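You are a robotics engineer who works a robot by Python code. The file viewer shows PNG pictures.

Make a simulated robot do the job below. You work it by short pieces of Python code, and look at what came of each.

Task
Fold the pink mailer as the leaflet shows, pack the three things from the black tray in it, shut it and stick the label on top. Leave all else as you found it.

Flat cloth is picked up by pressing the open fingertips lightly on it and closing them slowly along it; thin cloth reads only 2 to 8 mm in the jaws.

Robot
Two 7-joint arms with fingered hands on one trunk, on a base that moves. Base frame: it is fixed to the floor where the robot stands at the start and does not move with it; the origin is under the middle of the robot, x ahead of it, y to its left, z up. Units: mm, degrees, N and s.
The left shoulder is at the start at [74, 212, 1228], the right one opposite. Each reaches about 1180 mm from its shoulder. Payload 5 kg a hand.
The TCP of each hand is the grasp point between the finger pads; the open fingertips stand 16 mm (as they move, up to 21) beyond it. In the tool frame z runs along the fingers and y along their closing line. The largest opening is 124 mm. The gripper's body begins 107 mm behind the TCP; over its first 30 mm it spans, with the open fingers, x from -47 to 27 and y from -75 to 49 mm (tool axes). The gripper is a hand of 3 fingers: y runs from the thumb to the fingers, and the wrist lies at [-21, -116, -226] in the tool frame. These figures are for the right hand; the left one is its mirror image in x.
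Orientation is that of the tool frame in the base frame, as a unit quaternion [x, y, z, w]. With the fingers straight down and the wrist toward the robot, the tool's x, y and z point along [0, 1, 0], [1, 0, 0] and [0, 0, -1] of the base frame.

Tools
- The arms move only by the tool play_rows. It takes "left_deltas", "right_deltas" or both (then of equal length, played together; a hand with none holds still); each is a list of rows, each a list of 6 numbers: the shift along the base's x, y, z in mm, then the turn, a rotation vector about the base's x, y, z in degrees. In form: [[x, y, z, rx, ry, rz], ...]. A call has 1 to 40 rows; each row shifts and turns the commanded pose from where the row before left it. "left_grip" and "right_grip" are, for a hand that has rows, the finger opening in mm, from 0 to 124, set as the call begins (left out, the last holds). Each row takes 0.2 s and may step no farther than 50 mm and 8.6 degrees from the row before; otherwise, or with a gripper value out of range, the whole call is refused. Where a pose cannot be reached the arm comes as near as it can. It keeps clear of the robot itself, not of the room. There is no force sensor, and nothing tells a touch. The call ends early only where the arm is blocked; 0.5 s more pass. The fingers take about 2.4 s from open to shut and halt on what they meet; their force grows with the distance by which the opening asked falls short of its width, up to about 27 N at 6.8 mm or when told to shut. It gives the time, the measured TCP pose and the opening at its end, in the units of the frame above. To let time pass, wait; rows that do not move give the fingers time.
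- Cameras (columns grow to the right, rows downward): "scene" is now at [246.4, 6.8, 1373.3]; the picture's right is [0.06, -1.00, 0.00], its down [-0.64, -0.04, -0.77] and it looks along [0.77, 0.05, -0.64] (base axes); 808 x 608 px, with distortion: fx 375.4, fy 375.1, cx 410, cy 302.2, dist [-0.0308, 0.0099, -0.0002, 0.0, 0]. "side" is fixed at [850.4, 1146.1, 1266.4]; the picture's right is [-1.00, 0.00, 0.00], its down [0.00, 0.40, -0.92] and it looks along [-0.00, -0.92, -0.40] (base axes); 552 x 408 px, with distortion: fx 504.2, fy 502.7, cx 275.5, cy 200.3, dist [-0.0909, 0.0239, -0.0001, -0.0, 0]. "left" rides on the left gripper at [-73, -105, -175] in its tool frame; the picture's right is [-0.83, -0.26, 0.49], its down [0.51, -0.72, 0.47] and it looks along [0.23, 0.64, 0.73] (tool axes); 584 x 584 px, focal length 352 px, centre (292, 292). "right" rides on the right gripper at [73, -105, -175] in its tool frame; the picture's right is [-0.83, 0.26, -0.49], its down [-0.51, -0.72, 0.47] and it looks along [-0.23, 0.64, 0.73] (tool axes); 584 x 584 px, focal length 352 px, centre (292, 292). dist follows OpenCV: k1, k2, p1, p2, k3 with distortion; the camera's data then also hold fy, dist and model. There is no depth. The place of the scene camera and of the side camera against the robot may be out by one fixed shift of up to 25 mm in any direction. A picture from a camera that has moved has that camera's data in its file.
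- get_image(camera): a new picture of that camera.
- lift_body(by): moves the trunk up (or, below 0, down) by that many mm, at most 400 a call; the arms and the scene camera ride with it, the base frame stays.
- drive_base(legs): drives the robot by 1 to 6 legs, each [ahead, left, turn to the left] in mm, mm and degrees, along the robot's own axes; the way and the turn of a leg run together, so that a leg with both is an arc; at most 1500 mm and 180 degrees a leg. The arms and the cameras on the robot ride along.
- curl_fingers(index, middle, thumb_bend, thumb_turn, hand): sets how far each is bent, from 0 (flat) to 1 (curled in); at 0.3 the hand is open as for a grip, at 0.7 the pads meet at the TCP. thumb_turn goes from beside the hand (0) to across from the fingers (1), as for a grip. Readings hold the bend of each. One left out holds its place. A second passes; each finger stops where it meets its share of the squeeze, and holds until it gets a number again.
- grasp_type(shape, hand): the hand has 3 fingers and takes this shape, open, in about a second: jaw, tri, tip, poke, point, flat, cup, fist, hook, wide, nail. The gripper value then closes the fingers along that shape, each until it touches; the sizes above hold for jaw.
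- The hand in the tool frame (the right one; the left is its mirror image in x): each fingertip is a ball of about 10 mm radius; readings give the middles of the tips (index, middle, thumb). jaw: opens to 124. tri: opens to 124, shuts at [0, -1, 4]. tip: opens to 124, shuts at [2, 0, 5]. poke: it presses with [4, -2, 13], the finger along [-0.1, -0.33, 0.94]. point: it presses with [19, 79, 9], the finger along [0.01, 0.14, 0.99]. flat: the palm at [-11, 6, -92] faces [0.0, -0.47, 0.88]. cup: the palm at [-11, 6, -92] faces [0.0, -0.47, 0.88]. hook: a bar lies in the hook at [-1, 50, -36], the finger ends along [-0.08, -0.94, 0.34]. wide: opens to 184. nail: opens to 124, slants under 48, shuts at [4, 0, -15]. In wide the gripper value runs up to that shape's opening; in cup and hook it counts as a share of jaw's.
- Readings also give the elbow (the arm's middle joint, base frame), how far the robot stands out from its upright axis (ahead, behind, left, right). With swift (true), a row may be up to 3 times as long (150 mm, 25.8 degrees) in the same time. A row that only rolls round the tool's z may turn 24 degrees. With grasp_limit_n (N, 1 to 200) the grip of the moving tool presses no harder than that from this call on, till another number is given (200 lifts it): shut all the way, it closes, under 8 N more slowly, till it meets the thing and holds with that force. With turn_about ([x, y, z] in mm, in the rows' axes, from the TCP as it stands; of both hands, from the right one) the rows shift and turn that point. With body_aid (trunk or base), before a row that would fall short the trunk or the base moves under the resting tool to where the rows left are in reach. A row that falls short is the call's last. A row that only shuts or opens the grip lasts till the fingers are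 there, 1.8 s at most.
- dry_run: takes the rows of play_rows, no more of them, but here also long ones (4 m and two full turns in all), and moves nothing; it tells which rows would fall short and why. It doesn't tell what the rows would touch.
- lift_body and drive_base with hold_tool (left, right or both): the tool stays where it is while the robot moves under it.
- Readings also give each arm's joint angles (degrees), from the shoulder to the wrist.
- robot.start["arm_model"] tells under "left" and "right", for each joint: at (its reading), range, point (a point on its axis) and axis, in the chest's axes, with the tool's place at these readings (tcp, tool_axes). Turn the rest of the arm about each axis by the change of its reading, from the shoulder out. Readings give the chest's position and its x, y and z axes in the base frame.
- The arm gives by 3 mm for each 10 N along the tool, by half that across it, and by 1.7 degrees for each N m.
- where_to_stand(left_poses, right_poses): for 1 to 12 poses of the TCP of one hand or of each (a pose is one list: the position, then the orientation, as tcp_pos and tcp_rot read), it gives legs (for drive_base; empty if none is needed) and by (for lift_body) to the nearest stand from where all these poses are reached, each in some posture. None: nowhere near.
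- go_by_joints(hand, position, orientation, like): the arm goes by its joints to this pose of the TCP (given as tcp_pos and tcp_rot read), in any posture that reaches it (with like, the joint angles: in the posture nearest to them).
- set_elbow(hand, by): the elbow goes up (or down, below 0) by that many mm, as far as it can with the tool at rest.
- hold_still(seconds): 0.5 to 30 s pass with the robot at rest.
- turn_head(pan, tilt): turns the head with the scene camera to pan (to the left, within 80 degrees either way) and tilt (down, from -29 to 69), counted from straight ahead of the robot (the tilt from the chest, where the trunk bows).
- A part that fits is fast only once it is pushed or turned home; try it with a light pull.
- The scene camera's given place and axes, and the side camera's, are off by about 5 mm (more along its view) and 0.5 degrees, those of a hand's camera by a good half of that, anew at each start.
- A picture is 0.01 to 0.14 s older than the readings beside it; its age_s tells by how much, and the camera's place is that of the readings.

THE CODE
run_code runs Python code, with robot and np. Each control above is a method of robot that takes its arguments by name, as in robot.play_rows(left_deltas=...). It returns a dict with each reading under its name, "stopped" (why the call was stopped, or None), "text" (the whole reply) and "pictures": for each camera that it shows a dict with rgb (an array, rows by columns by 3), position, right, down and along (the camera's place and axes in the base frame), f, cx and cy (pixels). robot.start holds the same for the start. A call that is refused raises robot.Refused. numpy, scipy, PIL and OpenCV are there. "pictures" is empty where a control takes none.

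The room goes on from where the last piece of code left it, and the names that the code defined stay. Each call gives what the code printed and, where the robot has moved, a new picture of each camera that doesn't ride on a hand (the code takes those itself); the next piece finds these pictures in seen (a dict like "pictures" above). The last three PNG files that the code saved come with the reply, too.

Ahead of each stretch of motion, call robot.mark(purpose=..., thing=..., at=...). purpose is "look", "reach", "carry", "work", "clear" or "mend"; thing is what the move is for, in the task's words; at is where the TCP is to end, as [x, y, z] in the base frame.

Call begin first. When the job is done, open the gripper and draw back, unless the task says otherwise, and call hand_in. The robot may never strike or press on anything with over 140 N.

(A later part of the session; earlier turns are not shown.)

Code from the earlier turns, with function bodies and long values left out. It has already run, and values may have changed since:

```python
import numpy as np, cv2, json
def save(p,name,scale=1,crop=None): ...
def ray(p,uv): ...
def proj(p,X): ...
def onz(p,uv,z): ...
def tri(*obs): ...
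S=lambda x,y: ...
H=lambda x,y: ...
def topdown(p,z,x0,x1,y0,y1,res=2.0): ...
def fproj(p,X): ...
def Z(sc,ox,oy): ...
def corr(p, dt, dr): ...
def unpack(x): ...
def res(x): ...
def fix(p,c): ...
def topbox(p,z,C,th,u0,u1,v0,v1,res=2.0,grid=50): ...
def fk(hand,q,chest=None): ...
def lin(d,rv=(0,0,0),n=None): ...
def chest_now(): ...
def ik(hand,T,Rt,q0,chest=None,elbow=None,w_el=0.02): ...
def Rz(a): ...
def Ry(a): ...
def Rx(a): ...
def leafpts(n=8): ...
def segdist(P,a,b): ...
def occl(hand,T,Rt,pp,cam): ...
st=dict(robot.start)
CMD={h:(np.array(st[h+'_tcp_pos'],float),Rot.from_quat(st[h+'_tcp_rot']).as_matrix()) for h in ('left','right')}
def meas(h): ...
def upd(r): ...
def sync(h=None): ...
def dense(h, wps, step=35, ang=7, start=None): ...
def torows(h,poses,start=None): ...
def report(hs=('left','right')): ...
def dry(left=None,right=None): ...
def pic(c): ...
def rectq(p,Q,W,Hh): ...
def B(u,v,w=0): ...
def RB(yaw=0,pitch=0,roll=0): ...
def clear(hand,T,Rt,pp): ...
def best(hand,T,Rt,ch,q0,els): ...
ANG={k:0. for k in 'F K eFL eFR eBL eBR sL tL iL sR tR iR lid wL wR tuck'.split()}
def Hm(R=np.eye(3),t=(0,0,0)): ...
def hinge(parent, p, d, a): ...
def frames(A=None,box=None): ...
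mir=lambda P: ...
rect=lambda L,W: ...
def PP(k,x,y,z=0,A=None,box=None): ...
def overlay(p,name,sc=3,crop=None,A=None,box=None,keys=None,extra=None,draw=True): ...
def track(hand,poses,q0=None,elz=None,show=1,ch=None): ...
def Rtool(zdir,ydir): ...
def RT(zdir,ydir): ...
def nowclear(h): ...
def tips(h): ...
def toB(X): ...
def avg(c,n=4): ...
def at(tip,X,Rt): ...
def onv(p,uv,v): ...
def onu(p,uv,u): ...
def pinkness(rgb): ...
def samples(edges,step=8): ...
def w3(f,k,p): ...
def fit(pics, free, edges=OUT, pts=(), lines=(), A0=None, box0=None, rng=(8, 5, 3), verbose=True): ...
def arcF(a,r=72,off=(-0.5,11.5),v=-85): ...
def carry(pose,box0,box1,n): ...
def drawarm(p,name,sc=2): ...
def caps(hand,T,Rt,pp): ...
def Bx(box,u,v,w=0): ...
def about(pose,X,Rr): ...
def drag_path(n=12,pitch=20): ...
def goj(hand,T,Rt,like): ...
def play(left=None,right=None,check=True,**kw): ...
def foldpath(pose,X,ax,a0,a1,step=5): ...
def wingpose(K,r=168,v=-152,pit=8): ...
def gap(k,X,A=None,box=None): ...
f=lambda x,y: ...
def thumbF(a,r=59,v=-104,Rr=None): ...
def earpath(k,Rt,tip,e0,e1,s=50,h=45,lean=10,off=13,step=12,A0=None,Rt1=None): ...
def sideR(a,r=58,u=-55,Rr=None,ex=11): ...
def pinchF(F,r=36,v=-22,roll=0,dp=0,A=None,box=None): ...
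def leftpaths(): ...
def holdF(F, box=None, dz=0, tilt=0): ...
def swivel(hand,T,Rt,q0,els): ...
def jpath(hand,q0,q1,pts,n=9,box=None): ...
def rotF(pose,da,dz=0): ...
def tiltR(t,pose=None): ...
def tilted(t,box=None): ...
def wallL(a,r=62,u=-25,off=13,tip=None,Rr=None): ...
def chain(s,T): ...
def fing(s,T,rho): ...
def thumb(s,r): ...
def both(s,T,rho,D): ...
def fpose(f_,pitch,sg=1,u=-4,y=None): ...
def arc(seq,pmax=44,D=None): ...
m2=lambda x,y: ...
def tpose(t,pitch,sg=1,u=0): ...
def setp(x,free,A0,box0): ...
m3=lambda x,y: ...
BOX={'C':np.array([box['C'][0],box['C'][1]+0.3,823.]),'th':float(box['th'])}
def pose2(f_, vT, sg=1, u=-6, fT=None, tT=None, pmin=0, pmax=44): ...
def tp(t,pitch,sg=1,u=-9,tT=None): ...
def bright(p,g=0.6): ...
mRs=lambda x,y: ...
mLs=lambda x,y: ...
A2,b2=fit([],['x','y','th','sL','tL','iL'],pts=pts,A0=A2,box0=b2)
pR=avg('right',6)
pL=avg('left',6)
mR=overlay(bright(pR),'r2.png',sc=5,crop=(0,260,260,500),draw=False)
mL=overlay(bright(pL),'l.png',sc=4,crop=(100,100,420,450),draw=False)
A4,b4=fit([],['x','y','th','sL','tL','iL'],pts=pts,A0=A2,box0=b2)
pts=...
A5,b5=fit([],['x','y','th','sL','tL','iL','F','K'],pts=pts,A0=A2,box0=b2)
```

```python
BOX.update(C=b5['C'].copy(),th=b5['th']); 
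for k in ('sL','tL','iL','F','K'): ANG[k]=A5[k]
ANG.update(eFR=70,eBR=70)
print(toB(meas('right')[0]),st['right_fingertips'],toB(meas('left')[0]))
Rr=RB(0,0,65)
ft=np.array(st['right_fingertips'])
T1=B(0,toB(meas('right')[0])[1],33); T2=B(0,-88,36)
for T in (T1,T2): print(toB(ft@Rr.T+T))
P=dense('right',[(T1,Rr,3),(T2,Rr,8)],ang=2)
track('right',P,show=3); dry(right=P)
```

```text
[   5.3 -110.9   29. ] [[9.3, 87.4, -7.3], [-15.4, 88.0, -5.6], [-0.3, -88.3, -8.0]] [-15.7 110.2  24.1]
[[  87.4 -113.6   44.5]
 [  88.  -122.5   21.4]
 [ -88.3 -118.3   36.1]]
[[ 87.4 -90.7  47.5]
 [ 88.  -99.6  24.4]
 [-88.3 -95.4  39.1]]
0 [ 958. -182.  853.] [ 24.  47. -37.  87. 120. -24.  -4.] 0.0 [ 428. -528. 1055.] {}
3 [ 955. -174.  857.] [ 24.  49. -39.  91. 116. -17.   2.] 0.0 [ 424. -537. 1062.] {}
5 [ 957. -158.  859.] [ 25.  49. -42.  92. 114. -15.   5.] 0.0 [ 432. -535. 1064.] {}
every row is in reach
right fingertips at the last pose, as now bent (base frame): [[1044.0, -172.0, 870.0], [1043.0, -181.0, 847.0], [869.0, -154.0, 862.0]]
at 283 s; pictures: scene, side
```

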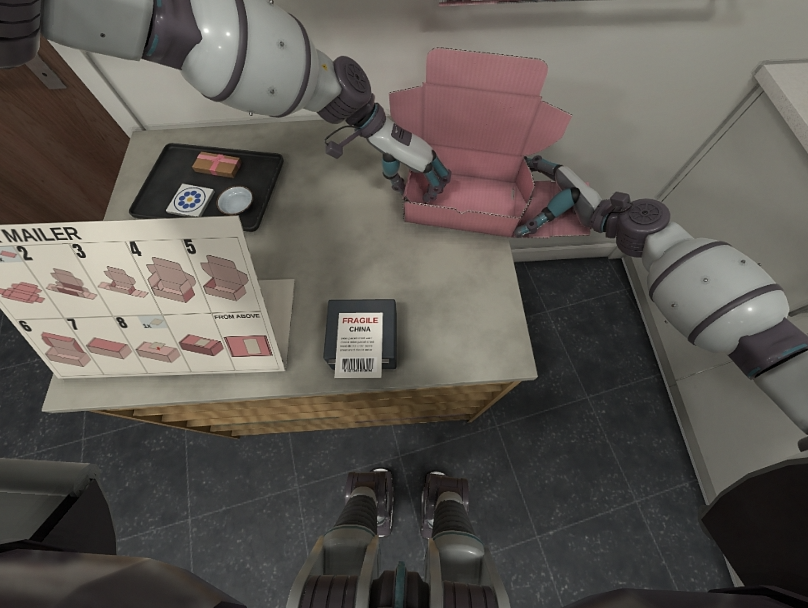

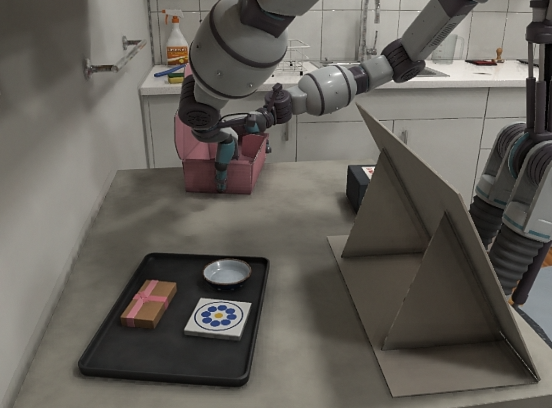

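```python
T2=B(0,-99,40)
robot.mark(purpose='work',thing='front and back walls of the mailer',at=[float(x) for x in T2])
P=dense('right',[(B(2,-111,32),Rr,2),(T2,Rr,5)],ang=2)
r=play(right=P,rg=180); print(toB(tips('right')))
r=play(right=[P[-1]]*4,rg=155,grasp_limit_n=10); print(toB(tips('right')),st['right_grip_width'])
pR=avg('right',6); pL=avg('left',6)
mR=overlay(bright(pR),'r2.png',sc=3,crop=(0,150,450,584),keys=['iL','sL','floor','tL','F','K'])
mL=overlay(bright(pL),'l.png',sc=4,crop=(100,80,420,430),keys=['iL','sL','floor','tL','F','K'])
```

```text
right tcp [ 957.3 -168.3  861.4] err [ 1.6  1.1 -1.6] [-0.1 -0.2  0.4] grip 180.7 elbow [427.3, -537.8, 1068.6] q [24.8, 49.3, -41.1, 91.5, 116.3, -16.0, 2.6]
[[ 100.8 -108.6   54.1]
 [ 100.7 -118.    30.8]
 [ -99.4 -116.1   44.7]]
right tcp [ 957.  -167.9  861.8] err [ 1.3  1.5 -1.2] [-0.2 -0.2  0.3] grip 167.0 elbow [427.3, -537.8, 1068.6] q [24.9, 49.4, -41.3, 91.6, 116.3, -15.8, 3.0]
[[  90.9 -103.    50.2]
 [  90.2 -110.9   28.2]
 [ -92.6 -107.7   43.2]] 167.0
r2.png crop (0, 150, 450, 584) sc 3
l.png crop (100, 80, 420, 430) sc 4
at 286 s; pictures: scene, side, r2.png, l.png
```

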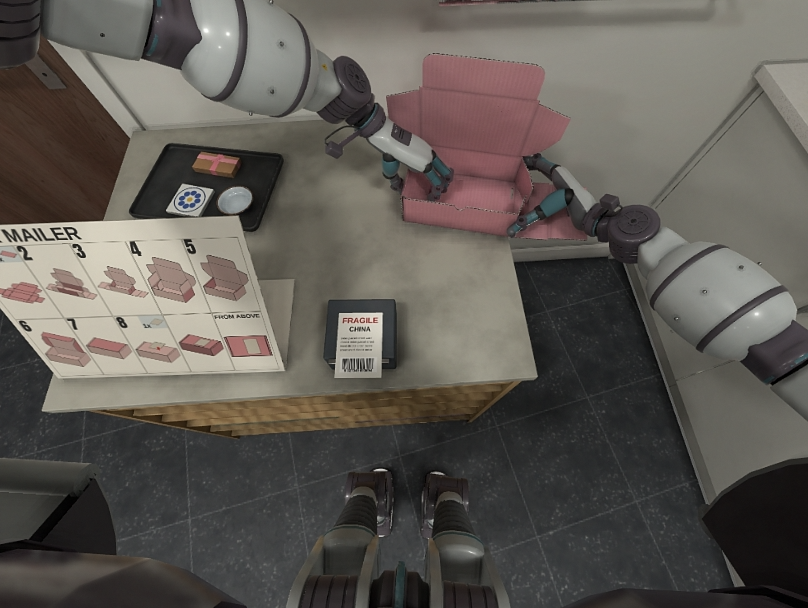

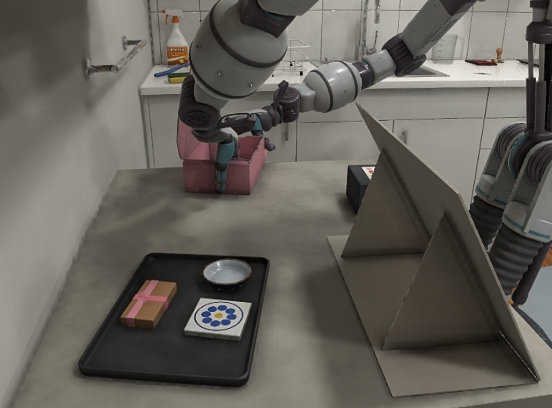

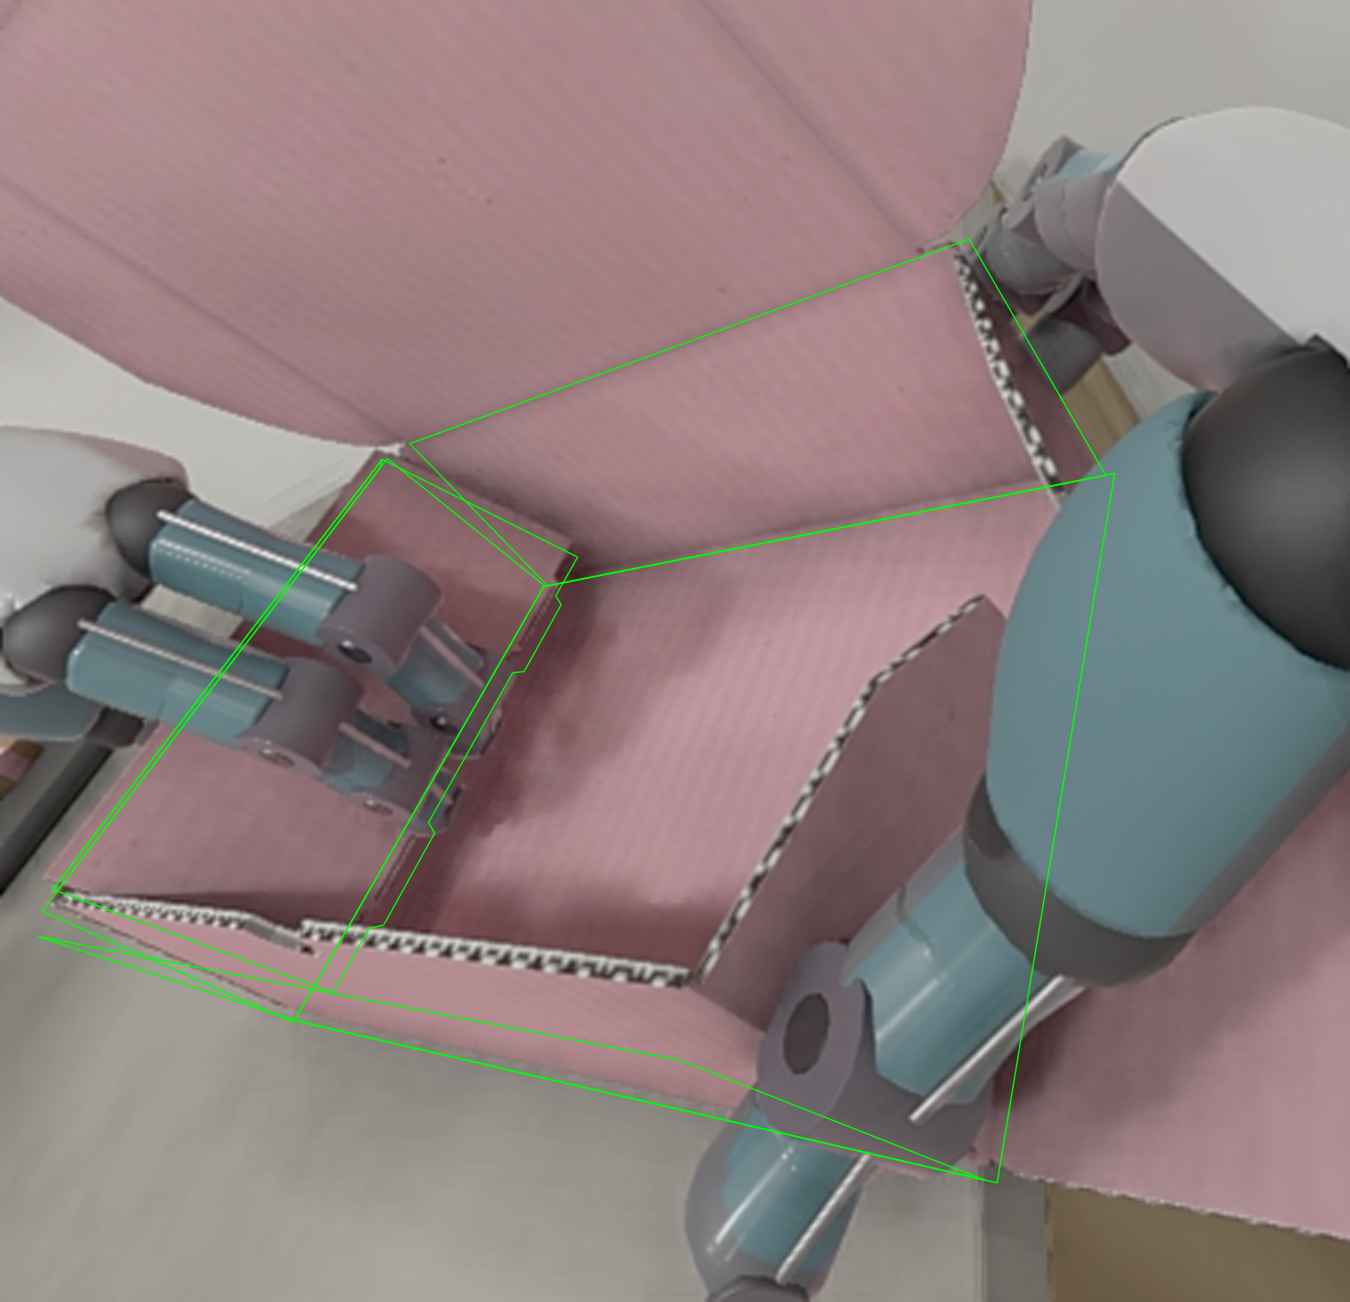

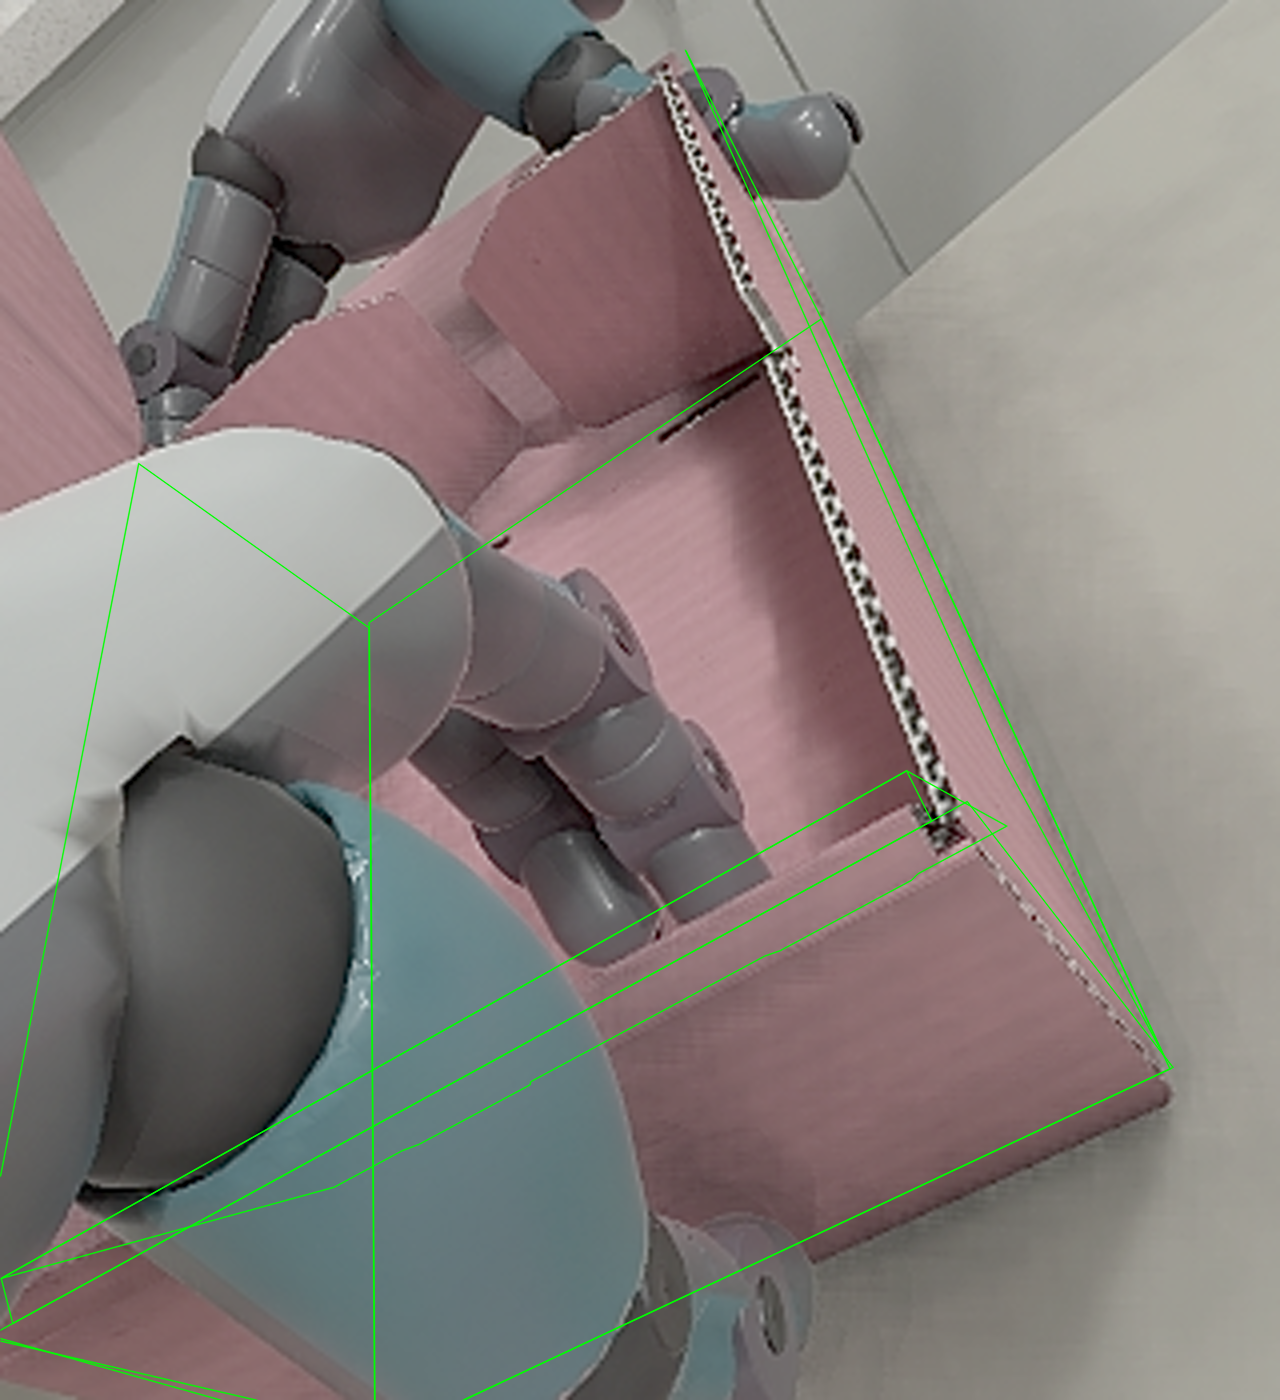

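```python
pts=[(pL,'tL',(6.5,73),mL(910,803)),(pL,'tL',(0,73),mL(938,856)),(pL,'sL',(76,77.5),mL(972,843)),(pL,'sL',(0,77.5),mL(1166,1090)),
(pR,'iL',(0,73),mR(45,878)),(pR,'iL',(0,-73),mR(378,450)),(pR,'iL',(73,-71.5),mR(570,541)),
(pL,'floor',(-55,-112),mL(759,376)),(pL,'floor',(-25,-112),mL(659,440)),(pL,'floor',(25,-112),mL(508,540)),
(pL,'F',(74.5,-116),mL(952,830)),(pR,'F',(74.5,-116),mR(58,898)),(pR,'F',(74.5,116),mR(692,980)),(pR,'K',(74.5,116),mR(398,448)),(pR,'K',(74.5,-116),mR(958,243)),(pL,'F',(74.5,116),mL(665,62))]
A5,b5=fit([],['x','y','th','sL','tL','iL','F','K'],pts=pts,A0=ANG,box0=BOX)
for k,x,y in (('sL',76,0),('iL',0,0),('iL',73,0),('iL',76,0)): print(k,x,(PP(k,x,y,0,A5,b5)-b5['C'])@Rz(b5['th']))
print((tips('left')-b5['C'])@Rz(b5['th'])); print((tips('right')-b5['C'])@Rz(b5['th'])); print((meas('left')[0]-b5['C'])@Rz(b5['th']), st['left_fingertips'])
```

```text
pose [968.3 -70.9 823. ] -7.48 {'sL': 85.9, 'tL': 57.4, 'iL': 86.9, 'F': 90.2, 'K': 86.4} rms 0.64 []
sL 76 [  0.  124.   75.8]
iL 0 [  0.  118.8  79.7]
iL 73 [ 0.  72.  23.6]
iL 76 [ 0.  70.1 21.3]
[[-23.7  66.5  24.4]
 [ -2.6  60.1  28.8]
 [-10.6 131.4  19.3]]
[[  91.2 -102.7   50.2]
 [  90.6 -110.6   28.2]
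 [ -92.2 -108.5   43.2]]
[-17.5 110.6  22.4] [[-8.7, 43.7, 0.3], [12.0, 51.5, -3.6], [8.1, -20.5, 2.0]]
at 286 s; pictures: none, as the robot has not moved
```

```python
BOX.update(C=b5['C'].copy(),th=b5['th']); 
for k in ('sL','tL','iL','F','K'): ANG[k]=A5[k]
Rl=RB(-90,4)
T1=B(-7,114,30)
robot.mark(purpose='work',thing='left inner wall of the mailer',at=[float(x) for x in B(-7,114,20)])
P=dense('left',[(T1,Rl)],step=2.5,ang=1)
r=play(left=P+[P[-1]]*6,lg=0,grasp_limit_n=200); print(toB(tips('left')),st['left_grip_width'],st['left_bend'])
pR0=avg('right',5); pL0=avg('left',5)
mR0=overlay(bright(pR0),'r0.png',sc=6,crop=(0,280,230,500),draw=False)
mL0=overlay(bright(pL0),'l0.png',sc=4,crop=(100,80,420,430),draw=False)
```

```text
left tcp [973.2  45.7 853.5] err [-3.   2.7  0.5] [ 0.7 -0.1  0.5] grip 41.7 elbow [752.1, 398.1, 1346.5] q [97.5, 23.5, -131.3, 75.4, -20.4, 35.9, 86.2]
[[-18.6  80.5  29. ]
 [  6.   87.2  28.8]
 [-10.3 140.2  25.9]] 41.7 [0.54, 0.58, 0.59, 1.0]
r0.png crop (0, 280, 230, 500) sc 6
l0.png crop (100, 80, 420, 430) sc 4
at 289 s; pictures: scene, side, r0.png, l0.png
```

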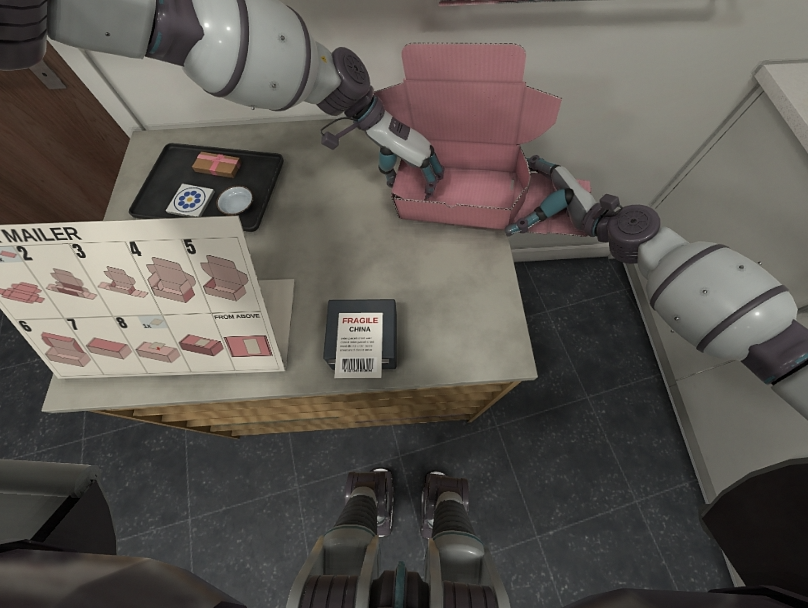

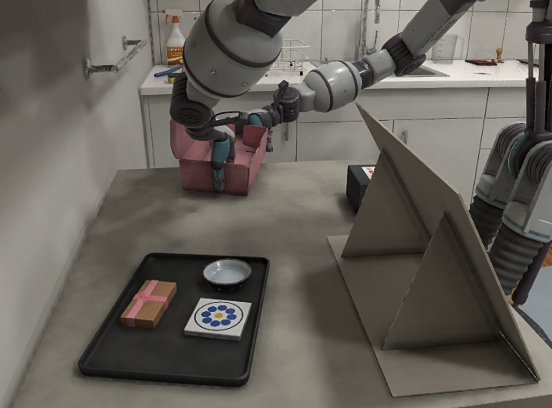

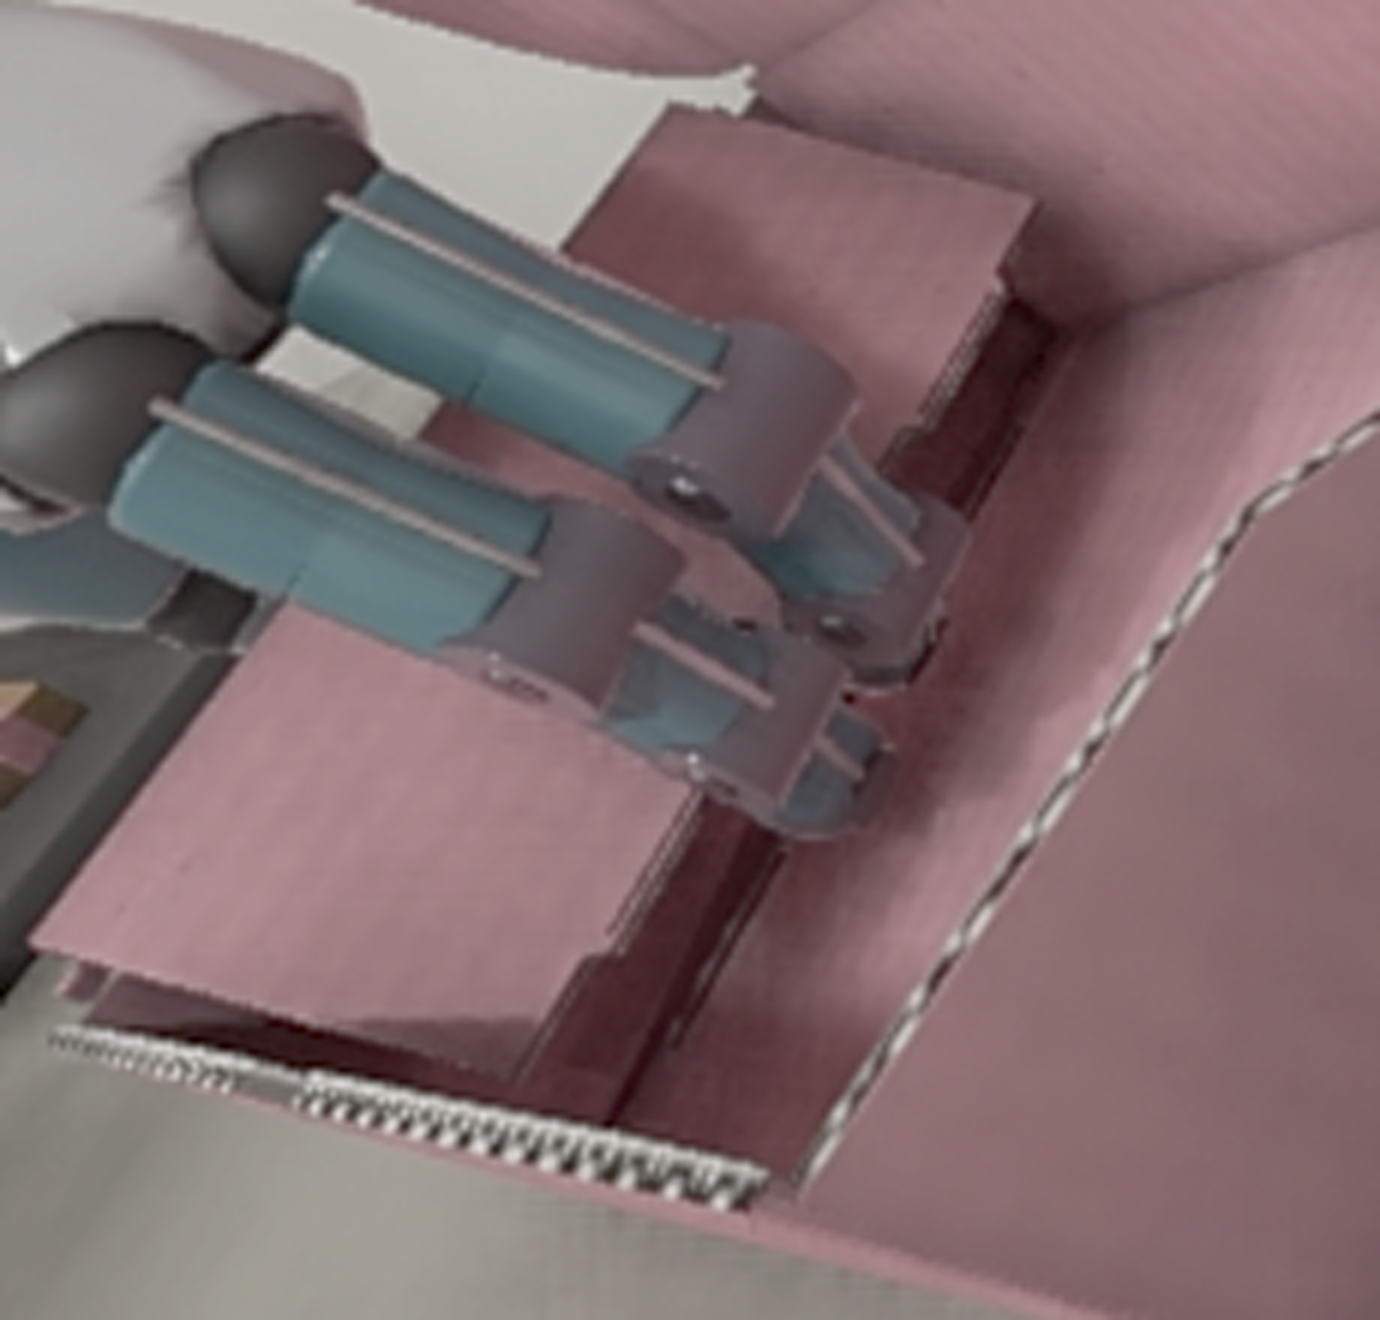

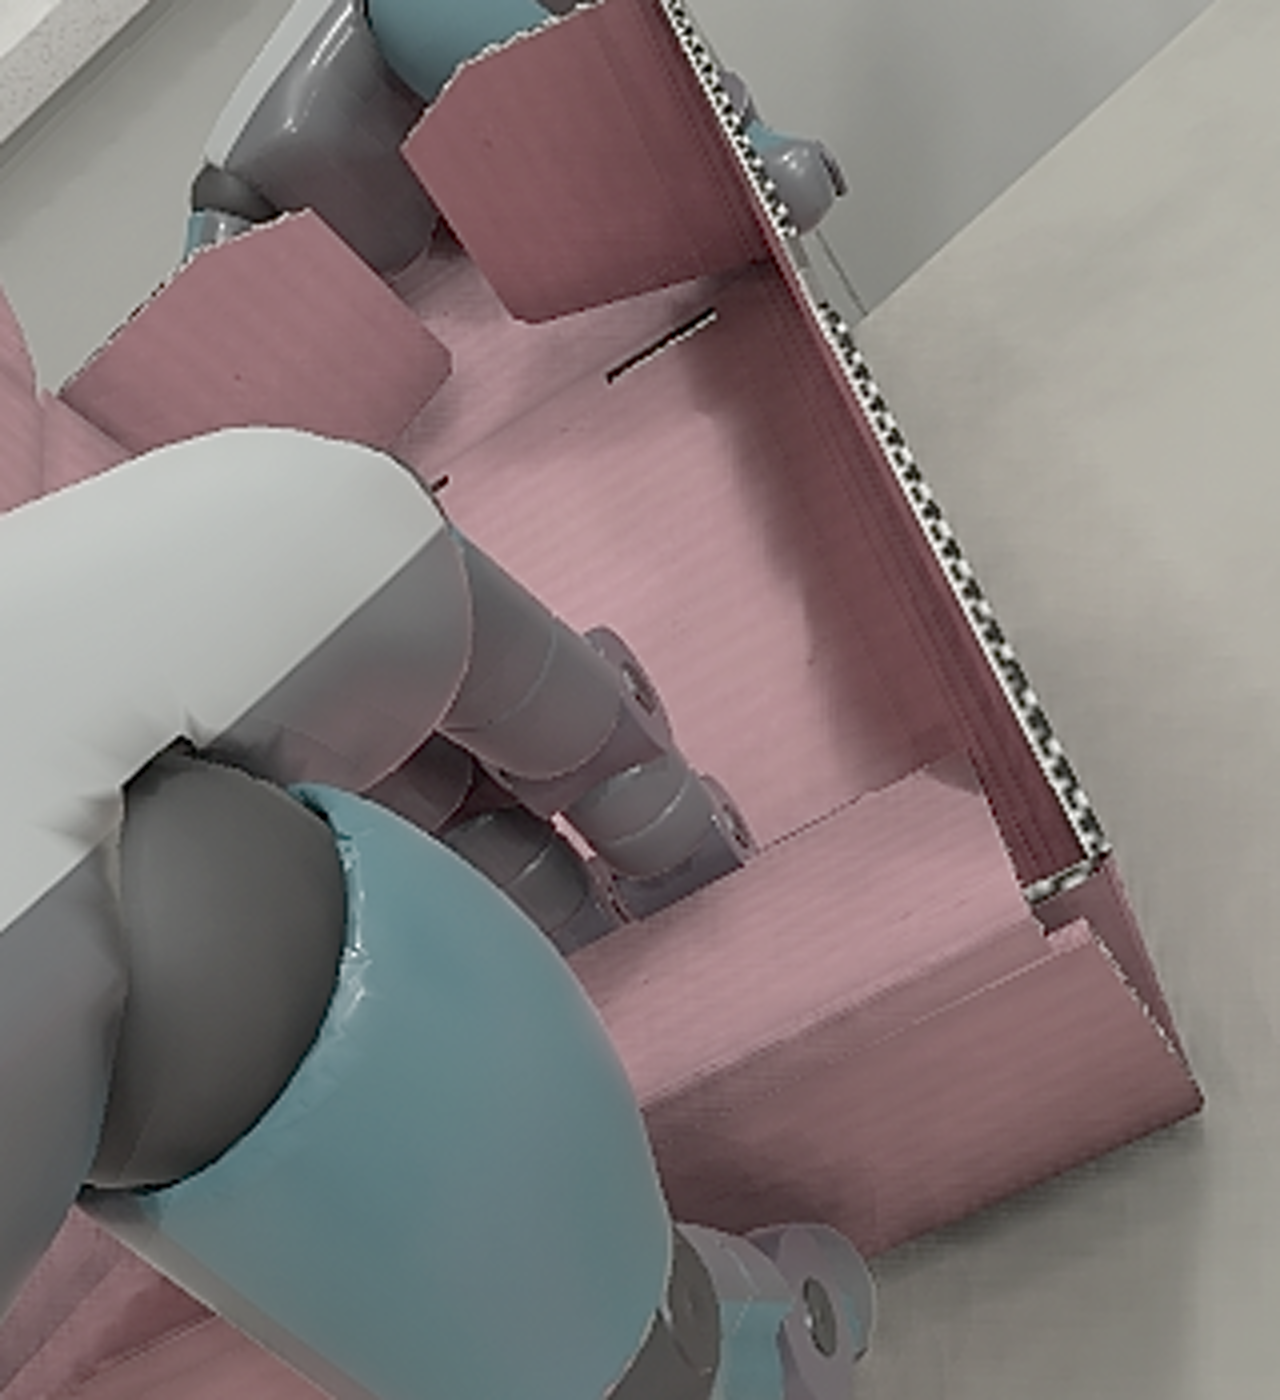

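```python
pR=avg('right',5); pL=avg('left',5); pS=avg('scene',5); pD=avg('side',5)
report(); print(toB(tips('left')),toB(tips('right')),st['right_grip_width'])
mS=overlay(bright(pS,.8),'s.png',sc=5,crop=(350,30,620,260),draw=False)
mR=overlay(bright(pR),'r.png',sc=2.5,crop=(0,100,500,584),draw=False)
mD=overlay(bright(pD,.8),'d.png',sc=8,crop=(150,90,300,220),draw=False)
```

```text
left tcp [973.2  45.7 853.5] err [-3.   2.7  0.5] [ 0.7 -0.1  0.5] grip 41.7 elbow [752.1, 398.1, 1346.5] q [97.5, 23.5, -131.3, 75.4, -20.4, 35.9, 86.2]
right tcp [ 956.  -167.6  862.3] err [ 0.3  1.8 -0.7] [-0.2 -0.   0.4] grip 156.2 elbow [430.6, -537.6, 1070.1] q [25.0, 49.5, -41.5, 91.7, 116.1, -15.7, 3.1]
[[-18.6  80.5  29. ]
 [  6.   87.2  28.8]
 [-10.3 140.2  25.9]] [[  85.1  -98.    49.2]
 [  86.6 -107.4   27.9]
 [ -88.6 -104.2   42.1]] 156.2
s.png crop (350, 30, 620, 260) sc 5
r.png crop (0, 100, 500, 584) sc 2.5
d.png crop (150, 90, 300, 220) sc 8
at 289 s; pictures: s.png, r.png, d.png
```

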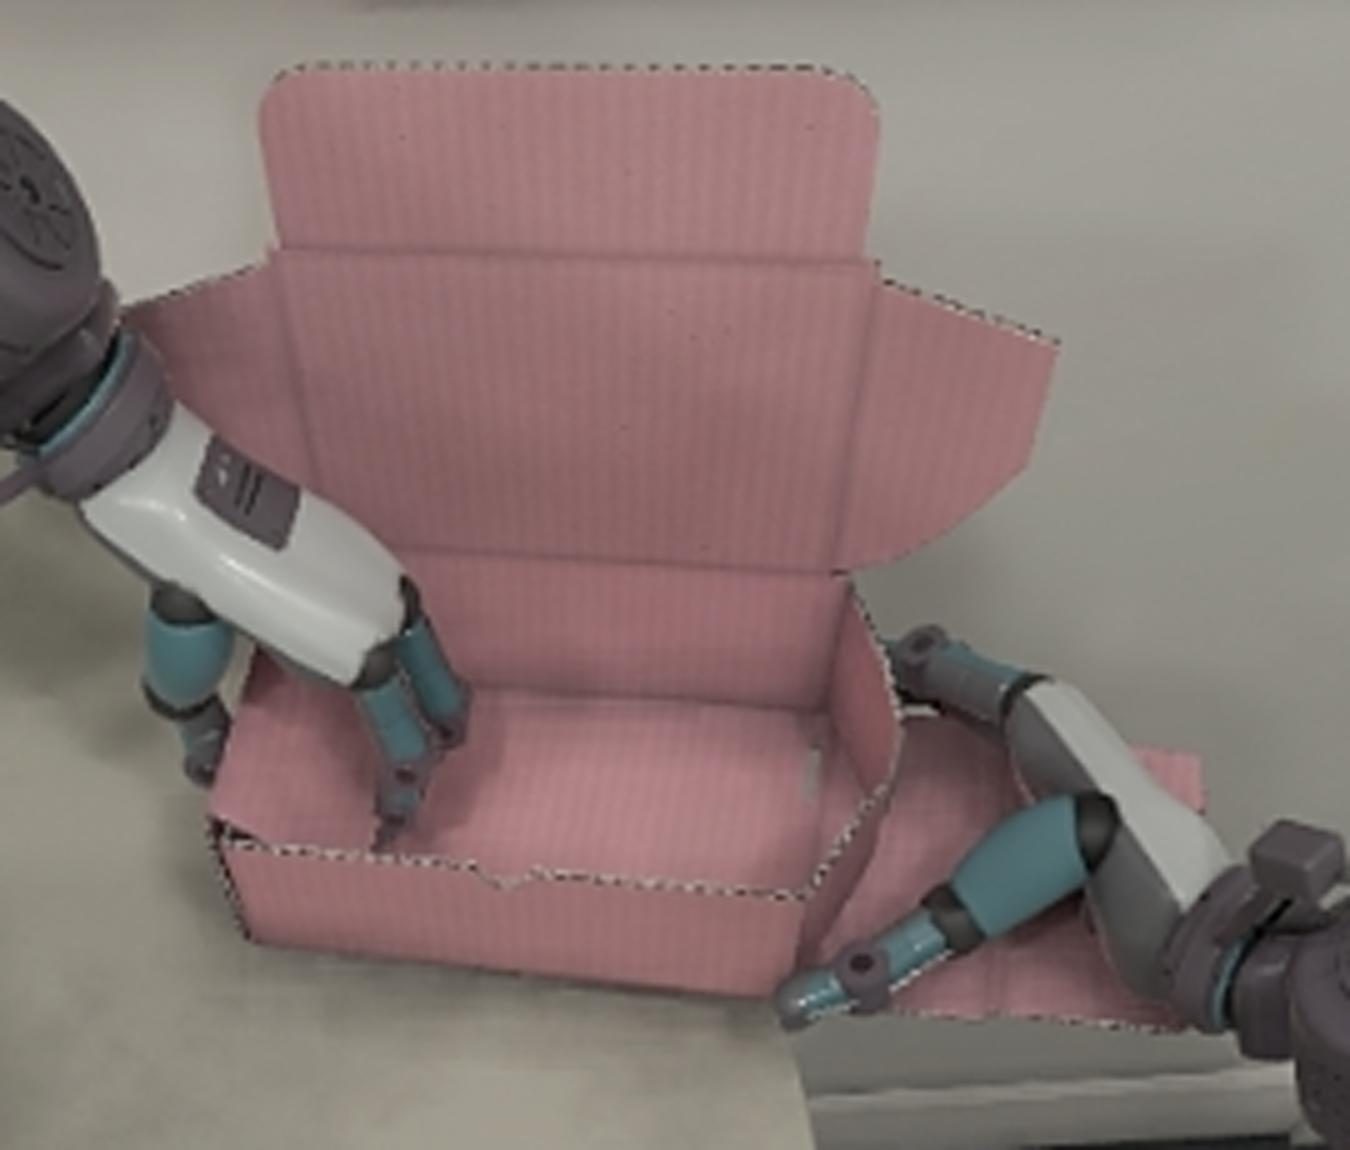

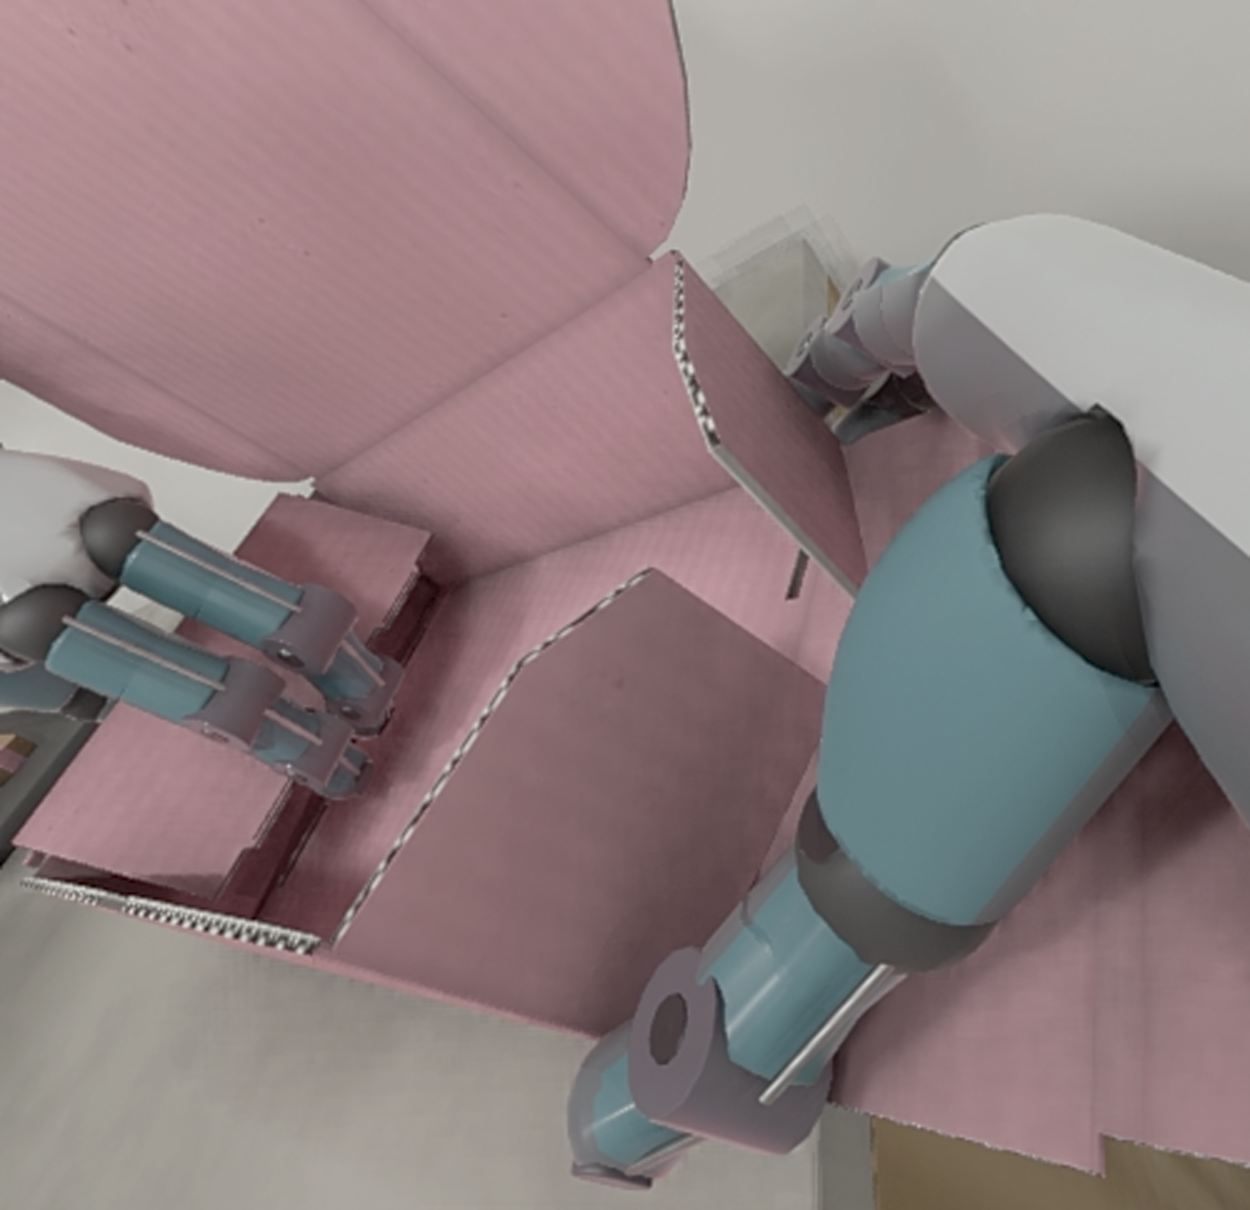

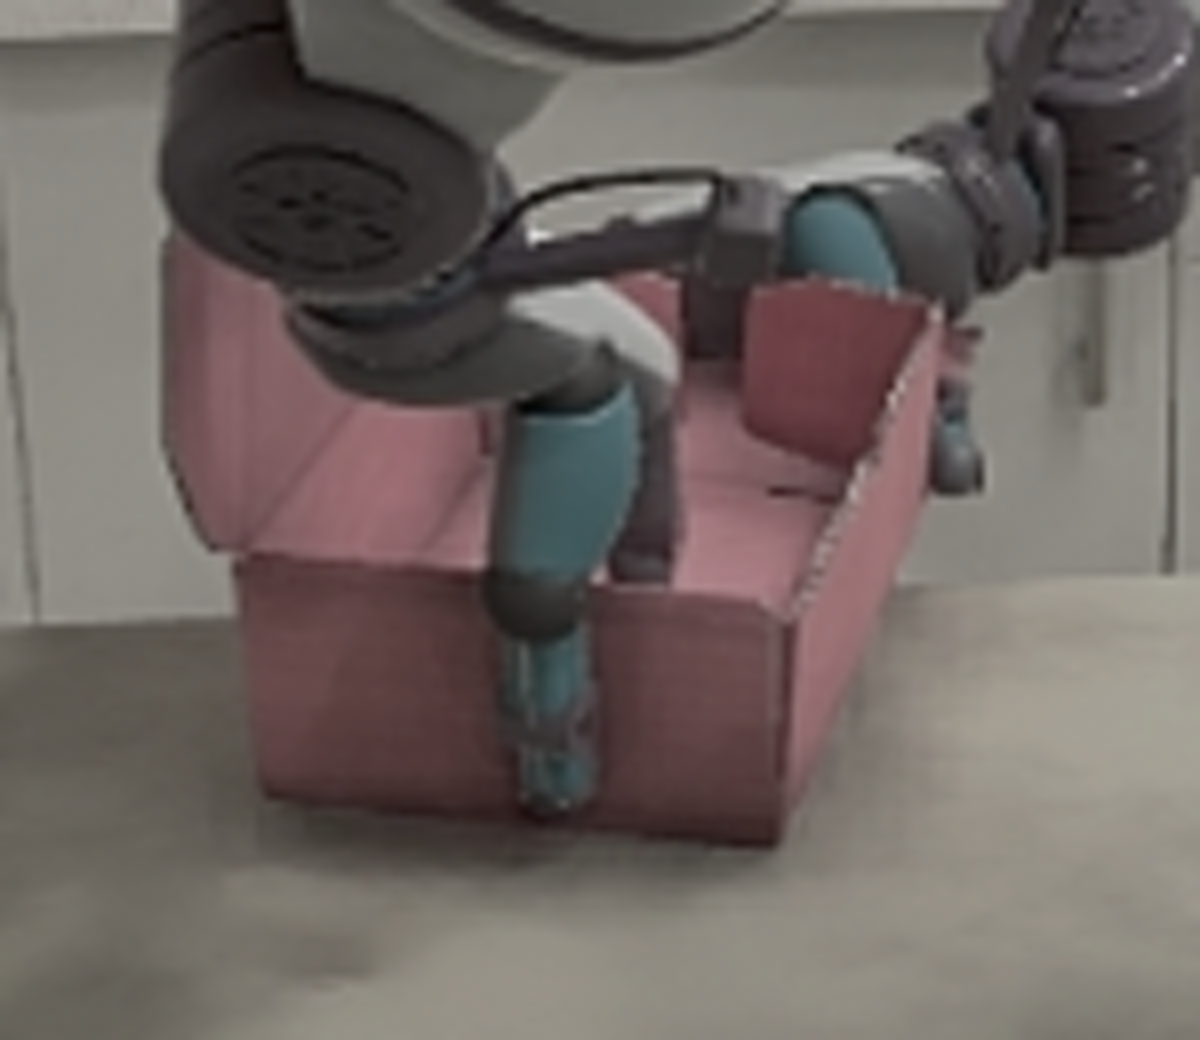

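```python
mL=lambda x,y:(100+(x+.5)/4-.5,80+(y+.5)/4-.5)
pts=[(pR,'K',(74.5,-116),mR(675,252)),(pR,'K',(74.5,116),mR(312,487)),(pR,'F',(74.5,116),mR(325,948)),(pR,'F',(74.5,-116),mR(22,882)),
(pR,'iL',(0,73),mR(14,843)),(pR,'iL',(0,-73),mR(280,492)),(pR,'iL',(73,-71.5),mR(431,537)),(pR,'iL',(73,71.5),mR(213,897)),(pR,'floor',(25,-112),mR(793,598)),
(pS,'floor',(-77,118.5),mS(250,942)),(pS,'F',(74.5,-116),mS(222,845)),(pS,'F',(74.5,116),mS(808,897)),(pS,'K',(74.5,-116),mS(848,573)),(pS,'lid',(149,107),mS(272,248)),(pS,'lid',(149,-107),mS(877,262)),
(pD,'sL',(0,-77.5),mD(262,797)),(pD,'sL',(0,77.5),mD(778,847)),(pD,'sL',(76,-77.5),mD(235,562)),(pD,'sL',(76,77.5),mD(778,620)),
(pL,'floor',(-55,-112),mL(715,316)),(pL,'floor',(-25,-112),mL(608,378)),(pL,'floor',(25,-112),mL(446,482)),(pL,'sL',(0,77.5),mL(1196,1100)),(pL,'sL',(76,77.5),mL(1083,922)),(pL,'F',(74.5,-116),mL(1103,852)),(pL,'iL',(73,71.5),mL(968,750)),(pL,'iL',(0,73),mL(1030,915))]
A6,b6=fit([],['x','y','z','th','roll','pit','sL','tL','iL','F','K','lid'],pts=pts,A0=ANG,box0=BOX)
print(b6['roll'],b6['pit'])
for k,x,y in (('floor',-77,118.5),('floor',77,118.5),('floor',-77,-118.5),('floor',77,-118.5),('sL',76,0),('iL',0,0),('iL',73,0),('iL',76,0)): print(k,x,y,toB(PP(k,x,y,0,A6,b6)))
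print(toB(tips('left')))
overlay(bright(pR),'r.png',sc=2.5,crop=(0,100,500,584),A=A6,box=b6)
overlay(bright(pS,.8),'s.png',sc=5,crop=(350,30,620,260),A=A6,box=b6)
```

```text
pose [972.  -63.5 841.5] -9.6 {'sL': 86.3, 'tL': 5.0, 'iL': 129.1, 'F': 85.8, 'K': 86.6, 'lid': 8.0} rms 0.49 []
-7.699526399784092 -2.7587278131379738
floor -77 118.5 [-69.8 127.6  -1. ]
floor 77 118.5 [ 84.  122.9   6.3]
floor -77 -118.5 [ -78.5 -107.1   30.7]
floor 77 -118.5 [  75.3 -111.8   38.1]
sL 76 0 [  4.  140.4  77. ]
iL 0 0 [  3.7 141.1  83.5]
iL 73 0 [ 3.7 79.6 44.1]
iL 76 0 [ 3.7 77.1 42.5]
[[-18.6  80.5  29. ]
 [  6.   87.2  28.8]
 [-10.3 140.2  25.9]]
r.png crop (0, 100, 500, 584) sc 2.5
s.png crop (350, 30, 620, 260) sc 5
at 289 s; pictures: r.png, s.png
```

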